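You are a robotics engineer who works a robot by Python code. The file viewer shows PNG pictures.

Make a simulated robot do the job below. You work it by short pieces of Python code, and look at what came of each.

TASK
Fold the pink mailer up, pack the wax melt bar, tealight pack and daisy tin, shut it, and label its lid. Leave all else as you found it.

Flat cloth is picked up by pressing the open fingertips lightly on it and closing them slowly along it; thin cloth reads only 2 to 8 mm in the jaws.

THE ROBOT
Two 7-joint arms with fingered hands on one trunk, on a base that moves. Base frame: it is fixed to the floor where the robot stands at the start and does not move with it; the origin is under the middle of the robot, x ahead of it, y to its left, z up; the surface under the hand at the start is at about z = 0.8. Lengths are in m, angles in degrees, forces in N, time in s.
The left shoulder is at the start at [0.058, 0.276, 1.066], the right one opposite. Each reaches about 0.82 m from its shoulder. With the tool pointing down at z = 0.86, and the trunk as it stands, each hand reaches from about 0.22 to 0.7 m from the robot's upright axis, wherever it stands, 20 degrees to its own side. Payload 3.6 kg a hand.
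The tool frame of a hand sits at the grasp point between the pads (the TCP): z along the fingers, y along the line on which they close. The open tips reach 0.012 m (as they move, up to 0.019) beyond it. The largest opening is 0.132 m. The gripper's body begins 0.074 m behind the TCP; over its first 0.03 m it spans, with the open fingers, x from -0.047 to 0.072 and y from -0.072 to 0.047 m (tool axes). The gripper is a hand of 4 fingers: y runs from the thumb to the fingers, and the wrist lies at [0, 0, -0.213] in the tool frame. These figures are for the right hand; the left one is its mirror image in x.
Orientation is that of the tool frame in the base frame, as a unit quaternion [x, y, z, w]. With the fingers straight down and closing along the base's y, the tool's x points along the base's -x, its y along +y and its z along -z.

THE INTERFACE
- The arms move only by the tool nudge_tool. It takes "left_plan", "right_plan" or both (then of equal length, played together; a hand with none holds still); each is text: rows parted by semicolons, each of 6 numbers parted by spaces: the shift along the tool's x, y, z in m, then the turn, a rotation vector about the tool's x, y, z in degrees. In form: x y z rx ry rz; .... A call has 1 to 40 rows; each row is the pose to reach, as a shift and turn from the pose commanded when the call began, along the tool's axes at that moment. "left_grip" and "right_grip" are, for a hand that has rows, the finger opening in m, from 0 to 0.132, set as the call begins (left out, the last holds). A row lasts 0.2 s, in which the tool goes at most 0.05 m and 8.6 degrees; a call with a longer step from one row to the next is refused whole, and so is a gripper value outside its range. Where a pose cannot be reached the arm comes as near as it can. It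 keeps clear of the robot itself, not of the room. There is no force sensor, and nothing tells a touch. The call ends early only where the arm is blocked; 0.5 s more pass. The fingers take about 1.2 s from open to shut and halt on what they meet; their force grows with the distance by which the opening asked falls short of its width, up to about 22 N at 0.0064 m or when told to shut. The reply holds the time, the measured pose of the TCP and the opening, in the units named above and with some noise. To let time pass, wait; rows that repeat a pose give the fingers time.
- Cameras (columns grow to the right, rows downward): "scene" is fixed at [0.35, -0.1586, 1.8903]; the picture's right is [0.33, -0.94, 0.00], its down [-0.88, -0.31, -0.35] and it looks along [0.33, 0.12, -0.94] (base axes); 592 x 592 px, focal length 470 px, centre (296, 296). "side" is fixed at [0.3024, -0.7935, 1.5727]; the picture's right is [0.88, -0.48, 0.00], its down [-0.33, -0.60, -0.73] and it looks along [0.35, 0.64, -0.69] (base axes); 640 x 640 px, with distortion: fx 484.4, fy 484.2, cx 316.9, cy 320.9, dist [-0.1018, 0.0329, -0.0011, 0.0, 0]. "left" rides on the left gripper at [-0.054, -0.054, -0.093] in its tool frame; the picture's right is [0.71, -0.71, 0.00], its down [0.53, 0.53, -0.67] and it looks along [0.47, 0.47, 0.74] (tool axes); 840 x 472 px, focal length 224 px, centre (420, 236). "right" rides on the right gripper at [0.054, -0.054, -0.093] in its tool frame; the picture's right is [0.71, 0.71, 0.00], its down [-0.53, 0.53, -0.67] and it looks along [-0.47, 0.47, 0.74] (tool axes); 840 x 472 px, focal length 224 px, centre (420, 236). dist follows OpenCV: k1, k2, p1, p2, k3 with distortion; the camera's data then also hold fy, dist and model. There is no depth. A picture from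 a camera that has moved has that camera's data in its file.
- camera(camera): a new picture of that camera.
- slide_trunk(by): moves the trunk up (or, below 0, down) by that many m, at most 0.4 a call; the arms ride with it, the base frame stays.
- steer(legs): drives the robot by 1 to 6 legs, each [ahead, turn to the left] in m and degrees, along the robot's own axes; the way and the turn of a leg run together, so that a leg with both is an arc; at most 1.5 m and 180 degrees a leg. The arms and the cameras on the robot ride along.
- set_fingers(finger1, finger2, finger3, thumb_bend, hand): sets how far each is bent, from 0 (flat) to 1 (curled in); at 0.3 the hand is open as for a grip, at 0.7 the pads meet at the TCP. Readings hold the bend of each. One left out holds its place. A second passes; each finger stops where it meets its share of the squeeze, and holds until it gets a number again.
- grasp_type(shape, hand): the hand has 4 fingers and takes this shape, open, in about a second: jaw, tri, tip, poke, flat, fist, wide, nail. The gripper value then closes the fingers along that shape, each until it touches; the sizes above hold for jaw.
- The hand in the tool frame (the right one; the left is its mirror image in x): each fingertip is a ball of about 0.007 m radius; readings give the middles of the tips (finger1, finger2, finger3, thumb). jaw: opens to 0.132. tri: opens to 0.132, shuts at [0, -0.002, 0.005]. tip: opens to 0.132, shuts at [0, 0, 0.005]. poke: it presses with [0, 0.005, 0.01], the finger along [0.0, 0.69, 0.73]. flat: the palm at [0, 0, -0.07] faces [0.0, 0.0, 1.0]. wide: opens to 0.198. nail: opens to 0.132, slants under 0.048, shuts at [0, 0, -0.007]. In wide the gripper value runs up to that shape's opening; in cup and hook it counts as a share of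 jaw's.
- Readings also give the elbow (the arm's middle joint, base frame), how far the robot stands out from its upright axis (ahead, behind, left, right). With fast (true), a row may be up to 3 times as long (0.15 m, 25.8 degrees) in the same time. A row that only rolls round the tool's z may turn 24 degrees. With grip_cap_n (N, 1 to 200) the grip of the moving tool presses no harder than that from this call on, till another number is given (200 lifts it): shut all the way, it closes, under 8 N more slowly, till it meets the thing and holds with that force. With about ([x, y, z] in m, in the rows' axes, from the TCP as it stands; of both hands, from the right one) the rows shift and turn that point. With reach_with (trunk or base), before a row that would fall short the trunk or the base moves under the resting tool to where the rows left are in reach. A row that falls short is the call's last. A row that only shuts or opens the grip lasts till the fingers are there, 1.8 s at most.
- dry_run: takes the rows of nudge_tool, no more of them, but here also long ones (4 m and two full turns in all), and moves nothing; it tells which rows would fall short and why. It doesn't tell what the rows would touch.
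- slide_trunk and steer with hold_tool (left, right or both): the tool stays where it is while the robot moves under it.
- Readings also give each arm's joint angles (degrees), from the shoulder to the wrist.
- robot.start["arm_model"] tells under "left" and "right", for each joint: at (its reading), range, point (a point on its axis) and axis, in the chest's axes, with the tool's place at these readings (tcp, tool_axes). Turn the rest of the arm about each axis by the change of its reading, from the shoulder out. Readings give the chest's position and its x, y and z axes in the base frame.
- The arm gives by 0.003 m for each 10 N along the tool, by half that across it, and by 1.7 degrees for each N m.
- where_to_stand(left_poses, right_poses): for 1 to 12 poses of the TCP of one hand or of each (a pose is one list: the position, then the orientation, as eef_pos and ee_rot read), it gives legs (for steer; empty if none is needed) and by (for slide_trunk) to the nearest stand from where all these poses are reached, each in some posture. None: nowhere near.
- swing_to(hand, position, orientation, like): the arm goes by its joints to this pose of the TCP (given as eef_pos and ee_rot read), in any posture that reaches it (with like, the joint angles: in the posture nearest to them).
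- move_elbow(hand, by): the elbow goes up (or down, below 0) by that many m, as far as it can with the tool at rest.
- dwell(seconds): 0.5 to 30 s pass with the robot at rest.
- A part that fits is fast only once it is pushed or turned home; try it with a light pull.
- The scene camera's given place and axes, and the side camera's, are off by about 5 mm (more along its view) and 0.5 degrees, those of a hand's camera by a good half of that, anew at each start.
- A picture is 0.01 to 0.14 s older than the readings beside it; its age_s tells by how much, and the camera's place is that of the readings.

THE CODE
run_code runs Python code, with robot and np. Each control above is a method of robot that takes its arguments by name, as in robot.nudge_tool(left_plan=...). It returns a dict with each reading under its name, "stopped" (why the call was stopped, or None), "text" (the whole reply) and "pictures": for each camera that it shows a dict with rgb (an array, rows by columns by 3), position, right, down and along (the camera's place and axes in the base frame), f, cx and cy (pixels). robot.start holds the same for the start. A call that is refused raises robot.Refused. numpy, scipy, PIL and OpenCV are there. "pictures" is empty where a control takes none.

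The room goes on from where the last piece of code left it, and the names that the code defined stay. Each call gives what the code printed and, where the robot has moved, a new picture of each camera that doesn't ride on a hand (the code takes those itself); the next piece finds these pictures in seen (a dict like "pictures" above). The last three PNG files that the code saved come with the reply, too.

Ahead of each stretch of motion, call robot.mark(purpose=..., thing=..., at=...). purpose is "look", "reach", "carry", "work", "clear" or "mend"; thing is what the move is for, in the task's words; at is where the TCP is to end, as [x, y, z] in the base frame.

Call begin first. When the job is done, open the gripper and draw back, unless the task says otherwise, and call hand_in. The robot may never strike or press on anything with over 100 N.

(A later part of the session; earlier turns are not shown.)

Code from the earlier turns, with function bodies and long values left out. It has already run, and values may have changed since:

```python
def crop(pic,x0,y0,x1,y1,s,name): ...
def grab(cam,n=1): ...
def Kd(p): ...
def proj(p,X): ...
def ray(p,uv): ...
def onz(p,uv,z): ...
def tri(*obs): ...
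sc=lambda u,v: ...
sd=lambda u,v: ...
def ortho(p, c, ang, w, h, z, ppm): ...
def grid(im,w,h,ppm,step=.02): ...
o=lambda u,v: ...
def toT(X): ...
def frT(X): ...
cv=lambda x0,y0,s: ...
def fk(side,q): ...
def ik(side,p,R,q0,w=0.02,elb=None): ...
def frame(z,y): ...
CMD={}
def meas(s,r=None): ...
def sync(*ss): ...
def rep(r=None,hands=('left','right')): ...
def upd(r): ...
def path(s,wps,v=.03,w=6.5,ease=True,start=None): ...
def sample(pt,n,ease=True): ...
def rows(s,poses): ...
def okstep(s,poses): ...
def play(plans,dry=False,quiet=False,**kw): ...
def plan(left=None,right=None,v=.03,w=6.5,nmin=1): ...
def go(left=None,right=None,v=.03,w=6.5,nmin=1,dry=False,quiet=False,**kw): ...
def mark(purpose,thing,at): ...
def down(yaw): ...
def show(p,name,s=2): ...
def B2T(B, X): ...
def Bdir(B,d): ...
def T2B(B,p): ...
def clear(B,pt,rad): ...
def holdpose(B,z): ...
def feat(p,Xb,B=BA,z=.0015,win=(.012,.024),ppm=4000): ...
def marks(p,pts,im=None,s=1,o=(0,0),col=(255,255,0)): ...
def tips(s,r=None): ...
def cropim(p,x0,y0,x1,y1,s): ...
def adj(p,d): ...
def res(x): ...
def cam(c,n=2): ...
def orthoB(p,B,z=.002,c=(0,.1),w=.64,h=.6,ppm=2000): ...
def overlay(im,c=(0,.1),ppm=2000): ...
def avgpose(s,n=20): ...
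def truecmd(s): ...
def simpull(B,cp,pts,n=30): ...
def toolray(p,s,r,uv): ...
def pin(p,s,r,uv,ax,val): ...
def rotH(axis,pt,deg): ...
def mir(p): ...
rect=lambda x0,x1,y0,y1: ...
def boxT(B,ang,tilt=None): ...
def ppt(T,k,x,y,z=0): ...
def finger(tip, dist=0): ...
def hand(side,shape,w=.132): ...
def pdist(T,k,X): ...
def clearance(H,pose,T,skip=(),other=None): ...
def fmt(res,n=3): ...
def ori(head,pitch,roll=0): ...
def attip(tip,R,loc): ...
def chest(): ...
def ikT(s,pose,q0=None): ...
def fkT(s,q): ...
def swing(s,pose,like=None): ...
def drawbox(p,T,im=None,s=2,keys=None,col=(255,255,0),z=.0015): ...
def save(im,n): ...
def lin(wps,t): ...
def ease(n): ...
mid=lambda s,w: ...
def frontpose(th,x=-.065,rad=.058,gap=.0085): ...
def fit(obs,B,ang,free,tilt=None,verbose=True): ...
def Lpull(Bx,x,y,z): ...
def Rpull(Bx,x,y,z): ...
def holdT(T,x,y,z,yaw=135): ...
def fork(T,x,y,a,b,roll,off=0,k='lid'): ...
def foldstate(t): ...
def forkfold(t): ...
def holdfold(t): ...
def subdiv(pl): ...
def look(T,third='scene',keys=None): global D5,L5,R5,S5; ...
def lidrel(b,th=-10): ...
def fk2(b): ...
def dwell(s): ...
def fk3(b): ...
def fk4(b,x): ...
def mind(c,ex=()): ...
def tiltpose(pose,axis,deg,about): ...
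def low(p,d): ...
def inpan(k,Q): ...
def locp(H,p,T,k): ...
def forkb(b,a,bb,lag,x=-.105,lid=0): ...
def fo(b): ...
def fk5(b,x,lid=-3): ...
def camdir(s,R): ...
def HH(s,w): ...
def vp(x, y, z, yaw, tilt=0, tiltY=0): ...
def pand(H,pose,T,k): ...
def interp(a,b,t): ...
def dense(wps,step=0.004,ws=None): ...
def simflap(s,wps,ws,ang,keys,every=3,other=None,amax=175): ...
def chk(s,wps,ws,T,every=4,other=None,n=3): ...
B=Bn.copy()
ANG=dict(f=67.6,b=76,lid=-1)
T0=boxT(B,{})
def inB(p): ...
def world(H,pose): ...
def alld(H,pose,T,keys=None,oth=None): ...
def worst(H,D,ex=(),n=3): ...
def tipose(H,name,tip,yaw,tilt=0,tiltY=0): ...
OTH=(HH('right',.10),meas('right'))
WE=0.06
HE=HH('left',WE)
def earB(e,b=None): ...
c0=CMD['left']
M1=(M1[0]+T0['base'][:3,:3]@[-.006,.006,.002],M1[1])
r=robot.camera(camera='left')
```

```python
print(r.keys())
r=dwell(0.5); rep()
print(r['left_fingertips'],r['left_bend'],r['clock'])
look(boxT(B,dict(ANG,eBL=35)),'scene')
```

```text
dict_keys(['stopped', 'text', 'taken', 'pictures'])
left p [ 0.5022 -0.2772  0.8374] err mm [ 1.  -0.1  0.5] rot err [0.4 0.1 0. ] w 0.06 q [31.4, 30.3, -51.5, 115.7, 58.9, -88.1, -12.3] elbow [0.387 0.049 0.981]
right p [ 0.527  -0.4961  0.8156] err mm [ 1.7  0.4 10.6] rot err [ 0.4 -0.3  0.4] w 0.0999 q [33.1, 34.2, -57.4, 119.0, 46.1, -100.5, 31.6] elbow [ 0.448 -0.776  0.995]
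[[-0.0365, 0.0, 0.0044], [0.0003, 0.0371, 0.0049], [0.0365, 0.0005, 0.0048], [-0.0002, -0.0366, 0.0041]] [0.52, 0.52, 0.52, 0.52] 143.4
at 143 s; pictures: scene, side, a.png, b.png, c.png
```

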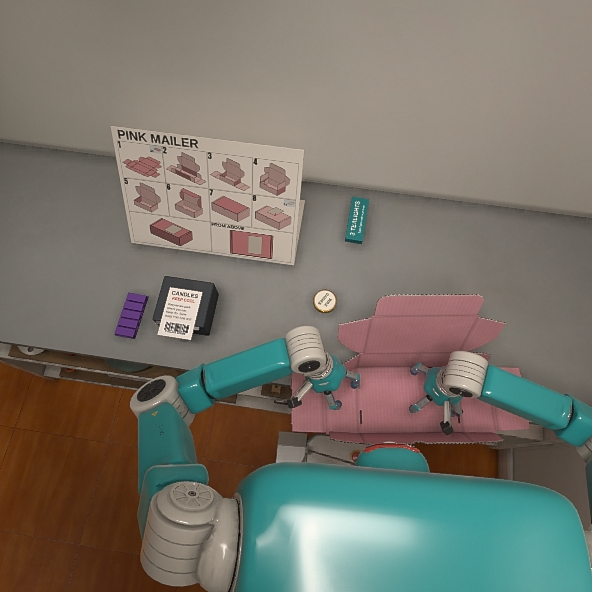

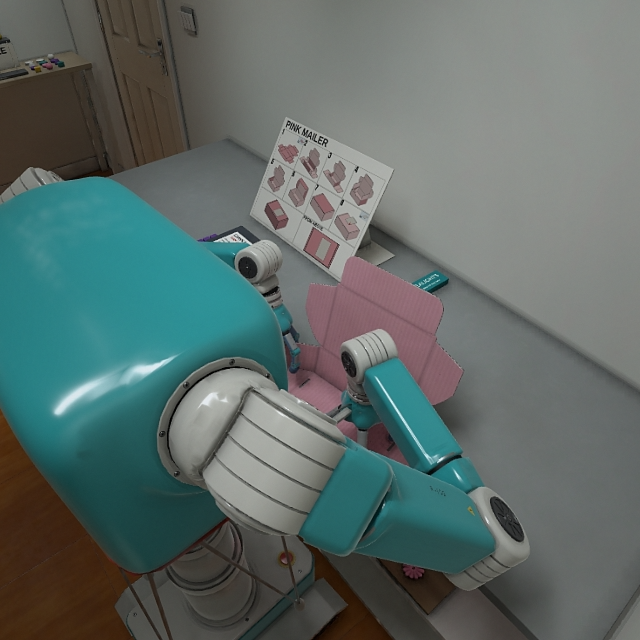

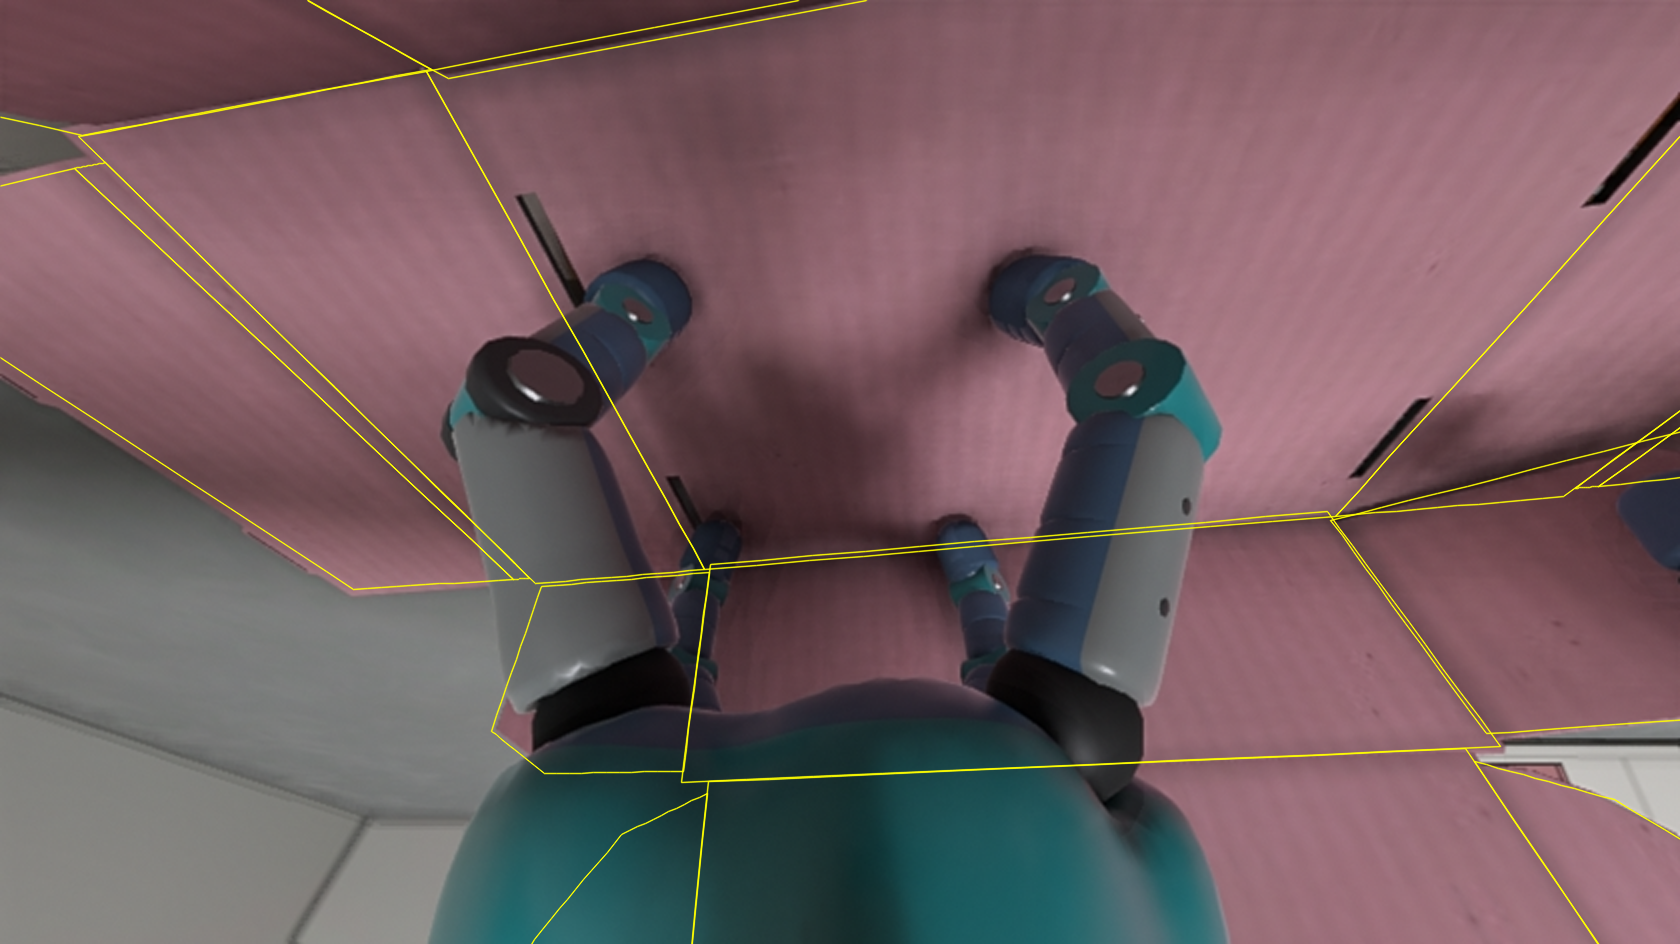

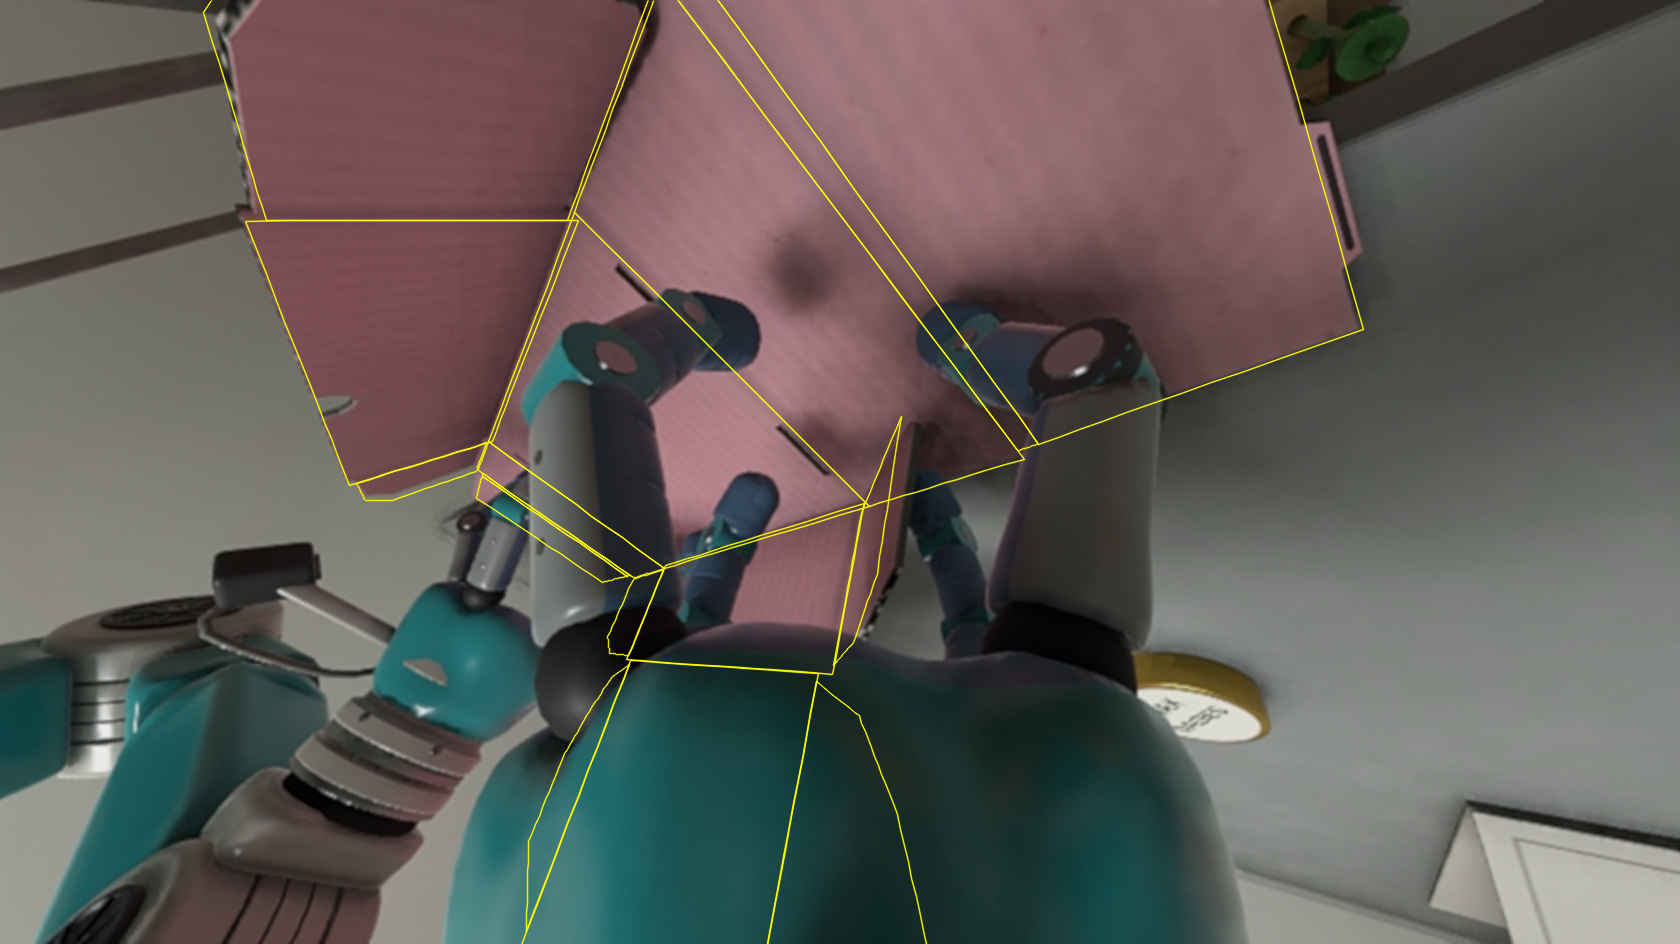

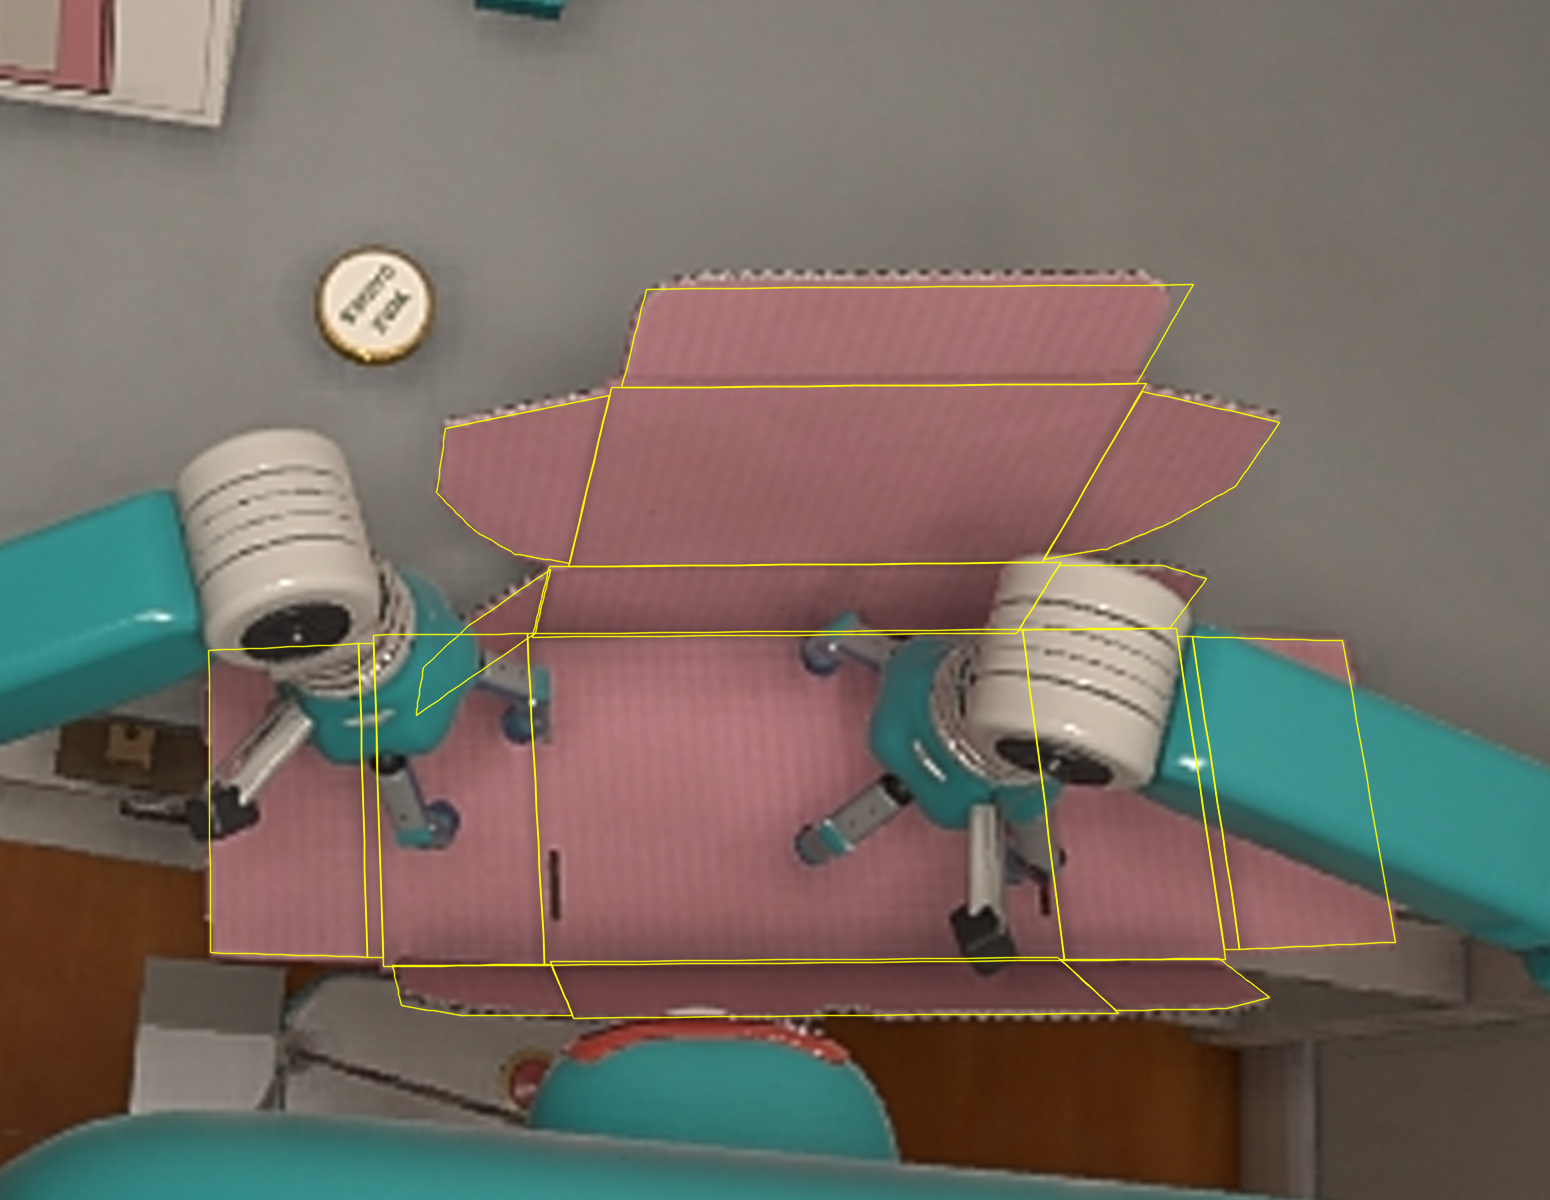

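```python
r=go(left=[earB(e,76)[0] for e in (48,66,84,102,120,138)],v=0.012,w=5); rep()
look(earB(138,76)[1],'scene')
```

```text
TEXT ["left joints allow a turn about the tool's z of: [260.0, -120.0]"]
left p [ 0.4945 -0.3664  0.8372] err mm [ 1.3 -0.5  0.2] rot err [-0.1  0.1  0.2] w 0.0597 q [34.8, 17.1, -61.1, 113.8, 41.3, -88.8, -2.6] elbow [ 0.407 -0.024  0.966]
left p [ 0.4945 -0.3664  0.8372] err mm [ 1.3 -0.5  0.2] rot err [-0.1  0.1  0.2] w 0.0597 q [34.8, 17.1, -61.1, 113.8, 41.3, -88.8, -2.6] elbow [ 0.407 -0.024  0.966]
right p [ 0.5256 -0.4952  0.8153] err mm [ 0.2  1.4 10.3] rot err [ 0.4 -0.5  0.4] w 0.1001 q [33.0, 34.2, -57.5, 119.1, 46.0, -100.5, 31.7] elbow [ 0.448 -0.776  0.995]
at 146 s; pictures: scene, side, a.png, b.png, c.png
```

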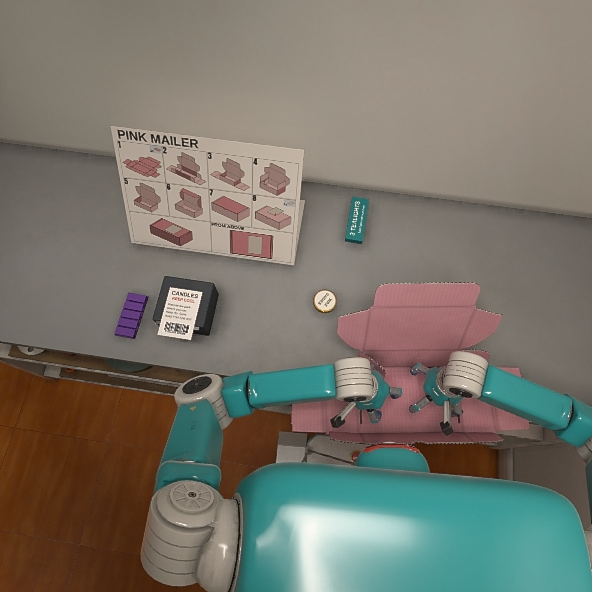

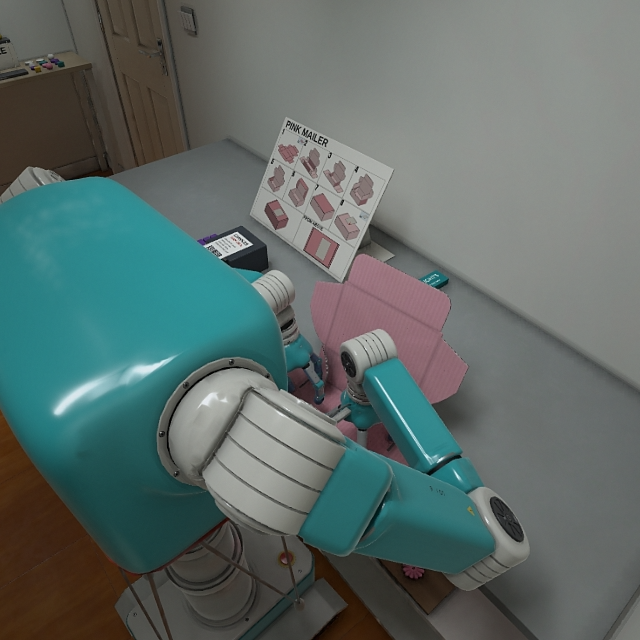

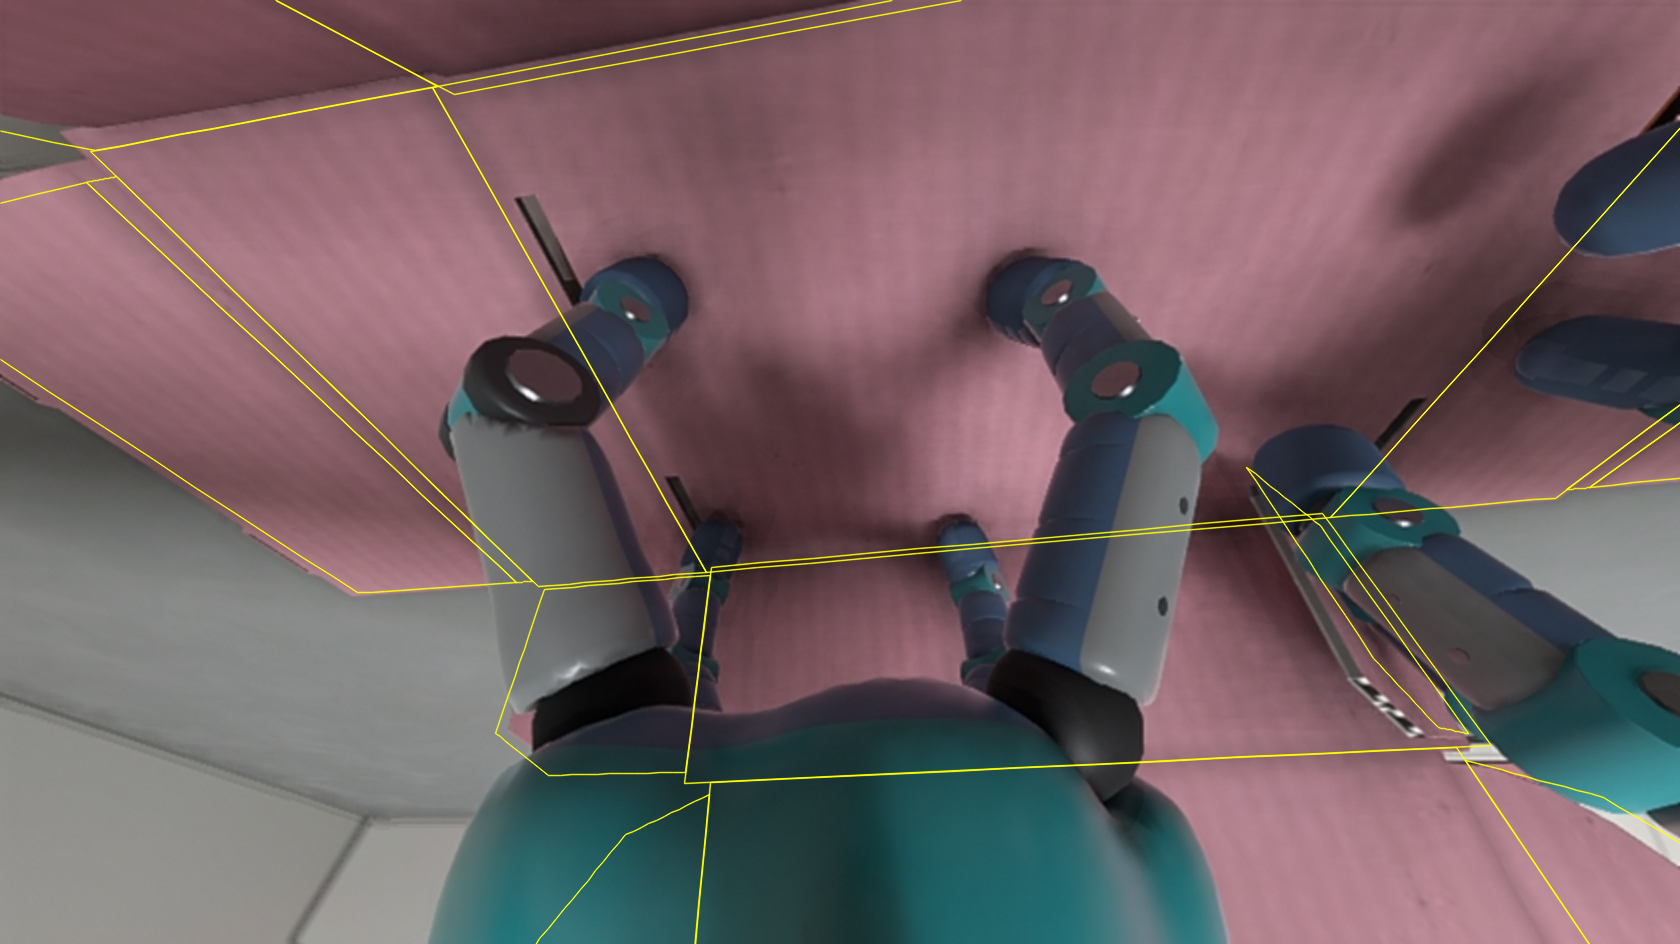

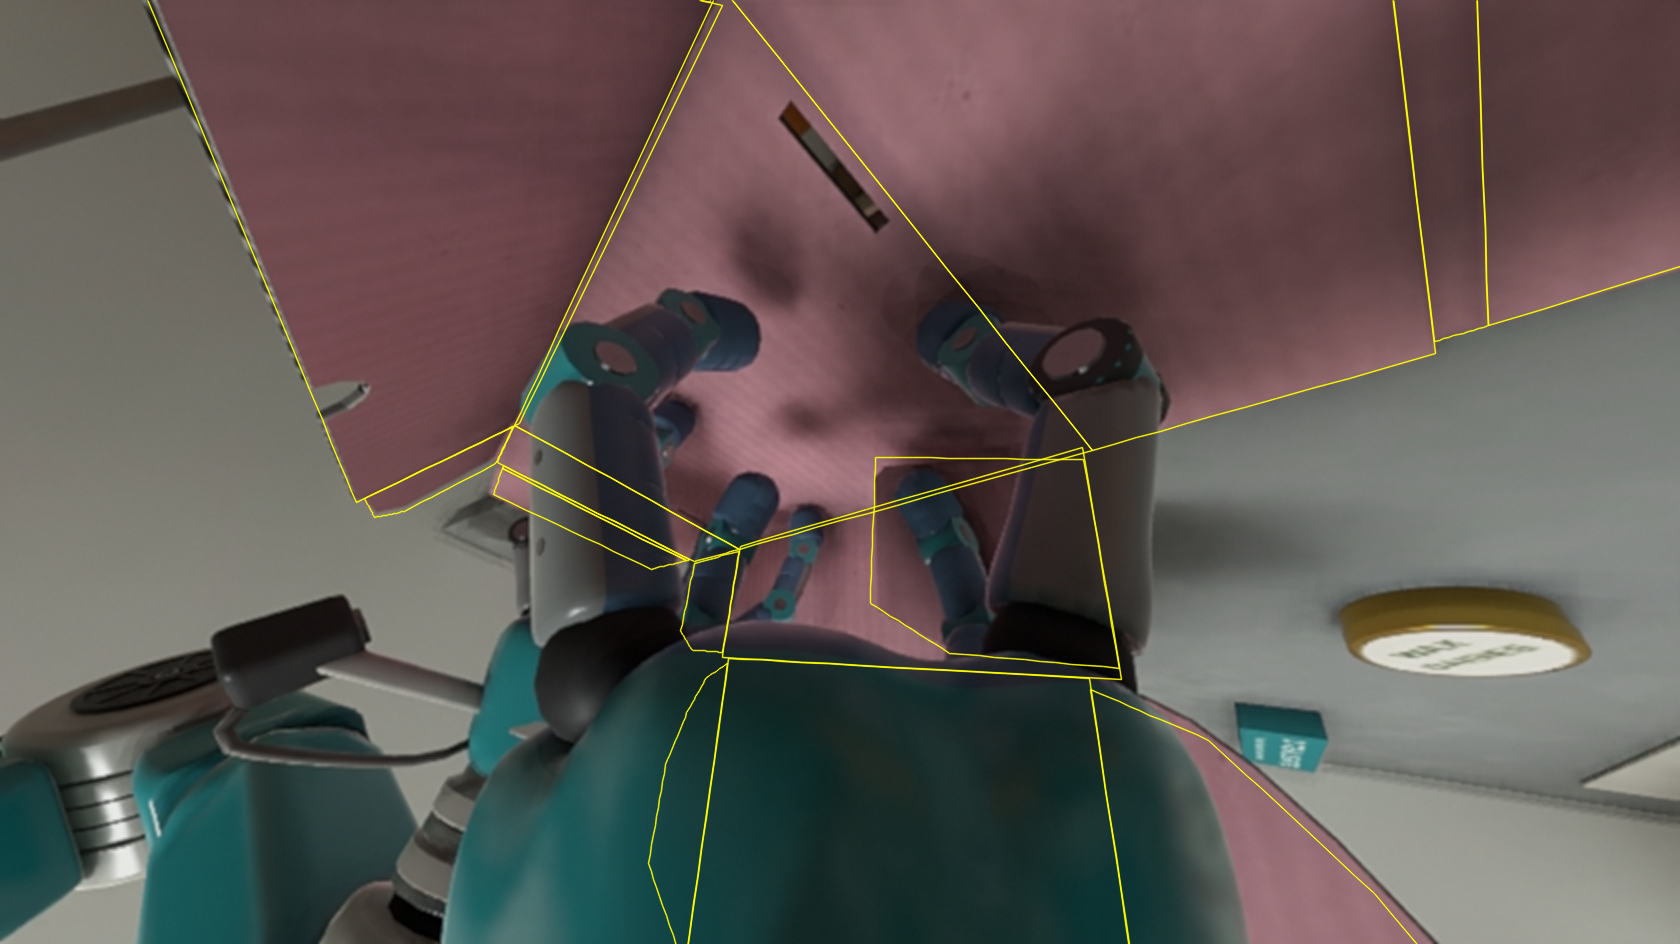

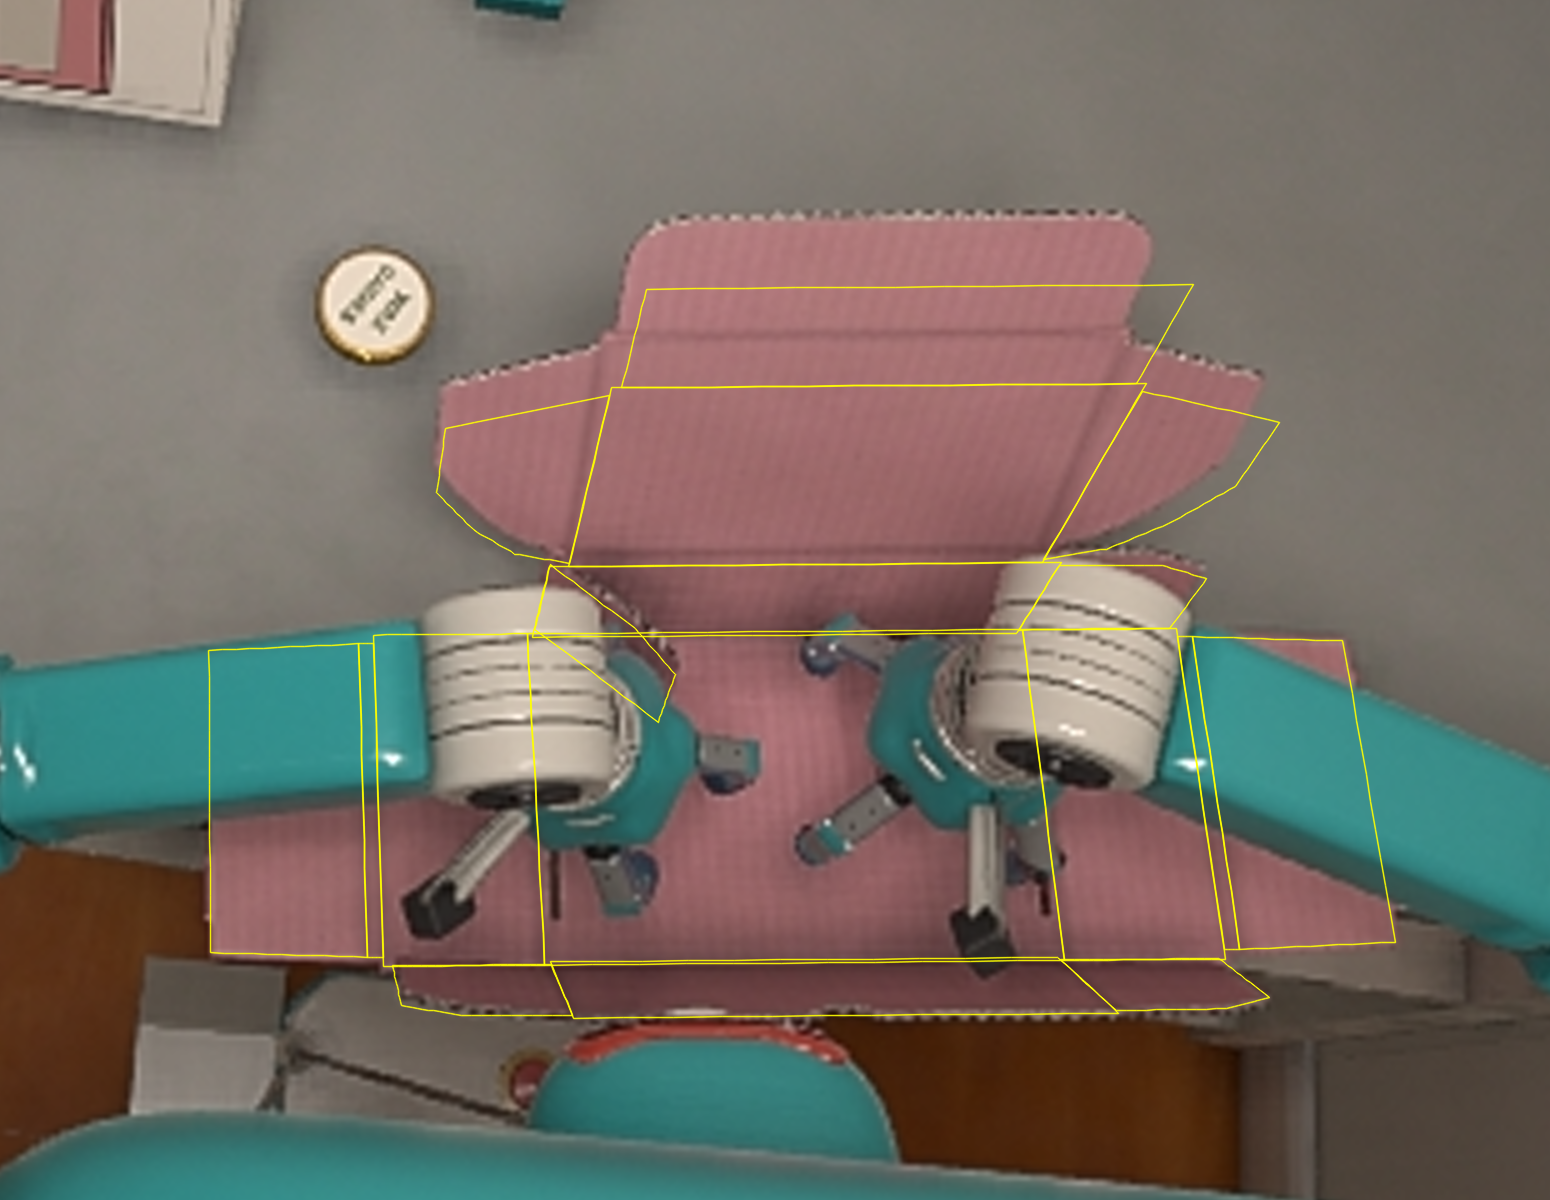

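```python
dwell(5)
def earF(e,f=None,ty=None):
    f=ANG['f'] if f is None else f
    Te=boxT(B,dict(ANG,eFL=e,f=f)); tip=ppt(Te,'eFL',-.167,-.095,-.0085)
    return tipose(HE,'f1tip',tip,0,-20,np.interp(e,[20,100],[-16,0]) if ty is None else ty),Te
ANG['eBL']=78
for e in (0,20,45,60,80,100,120,138):
    p,Te=earF(e); print(e,inB(p[0]).round(3),worst(HE,alld(HE,p,Te,oth=OTH),[('f1d','eFL'),('f1tip','eFL')],4))
O1=vp(-.175,-.012,.042,0,-20,0); O2=vp(-.212,-.035,.042,0,-20,-8)
mark('clear','back-left ear of the pink mailer',O2[0])
r=go(left=[earB(110,76)[0],earB(80,76)[0],O1,O2],v=0.02,w=5); rep()
look(boxT(B,ANG),'scene')
```

```text
0 [-0.169 -0.056  0.032] [(-3, 'f1m', 'eFL'), (6, 'thtip', 'iL'), (8, 'thtip', 'sL'), (13, 'thtip', 'oL')]
20 [-0.168 -0.038  0.04 ] [(-1, 'f1m', 'eFL'), (13, 'thtip', 'iL'), (15, 'f1tip', 'oL'), (15, 'thtip', 'sL')]
45 [-0.159 -0.016  0.045] [(1, 'f1m', 'eFL'), (18, 'thtip', 'iL'), (18, 'thtip', 'sL'), (19, 'thtip', 'oL')]
60 [-0.149 -0.006  0.047] [(2, 'f1m', 'eFL'), (14, 'f3tip', 'eBL'), (20, 'thtip', 'oL'), (20, 'thtip', 'sL')]
80 [-0.132  0.003  0.048] [(0, 'f3tip', 'eBL'), (4, 'f1m', 'eFL'), (21, 'thtip', 'oL'), (26, 'thtip', 'table')]
100 [-0.113  0.006  0.047] [(-9, 'f3m', 'eBL'), (6, 'f1m', 'eFL'), (19, 'thtip', 'oL'), (23, 'thtip', 'table')]
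120 [-0.094  0.003  0.045] [(-1, 'thtip', 'eBL'), (7, 'f1m', 'eFL'), (18, 'thtip', 'oL'), (21, 'thtip', 'base')]
138 [-0.079 -0.005  0.042] [(7, 'f1p', 'eFL'), (10, 'thm', 'eBL'), (15, 'thtip', 'base'), (15, 'thtip', 'oL')]
TEXT ["left joints allow a turn about the tool's z of: [280.0, -170.0]"]
left p [ 0.4349 -0.2417  0.842 ] err mm [-2.1 -1.2 -0. ] rot err [-0.  -0.   0.2] w 0.0602 q [20.6, 40.7, -60.3, 139.9, 31.8, -86.5, -4.8] elbow [0.322 0.096 0.98 ]
left p [ 0.4349 -0.2417  0.842 ] err mm [-2.1 -1.2 -0. ] rot err [-0.  -0.   0.2] w 0.0602 q [20.6, 40.7, -60.3, 139.9, 31.8, -86.5, -4.8] elbow [0.322 0.096 0.98 ]
right p [ 0.5272 -0.4962  0.8161] err mm [ 1.9  0.4 11.1] rot err [ 0.5 -0.4  0.4] w 0.0992 q [33.0, 34.3, -57.3, 119.0, 46.2, -100.4, 31.7] elbow [ 0.447 -0.775  0.993]
at 153 s; pictures: scene, side, a.png, b.png, c.png
```

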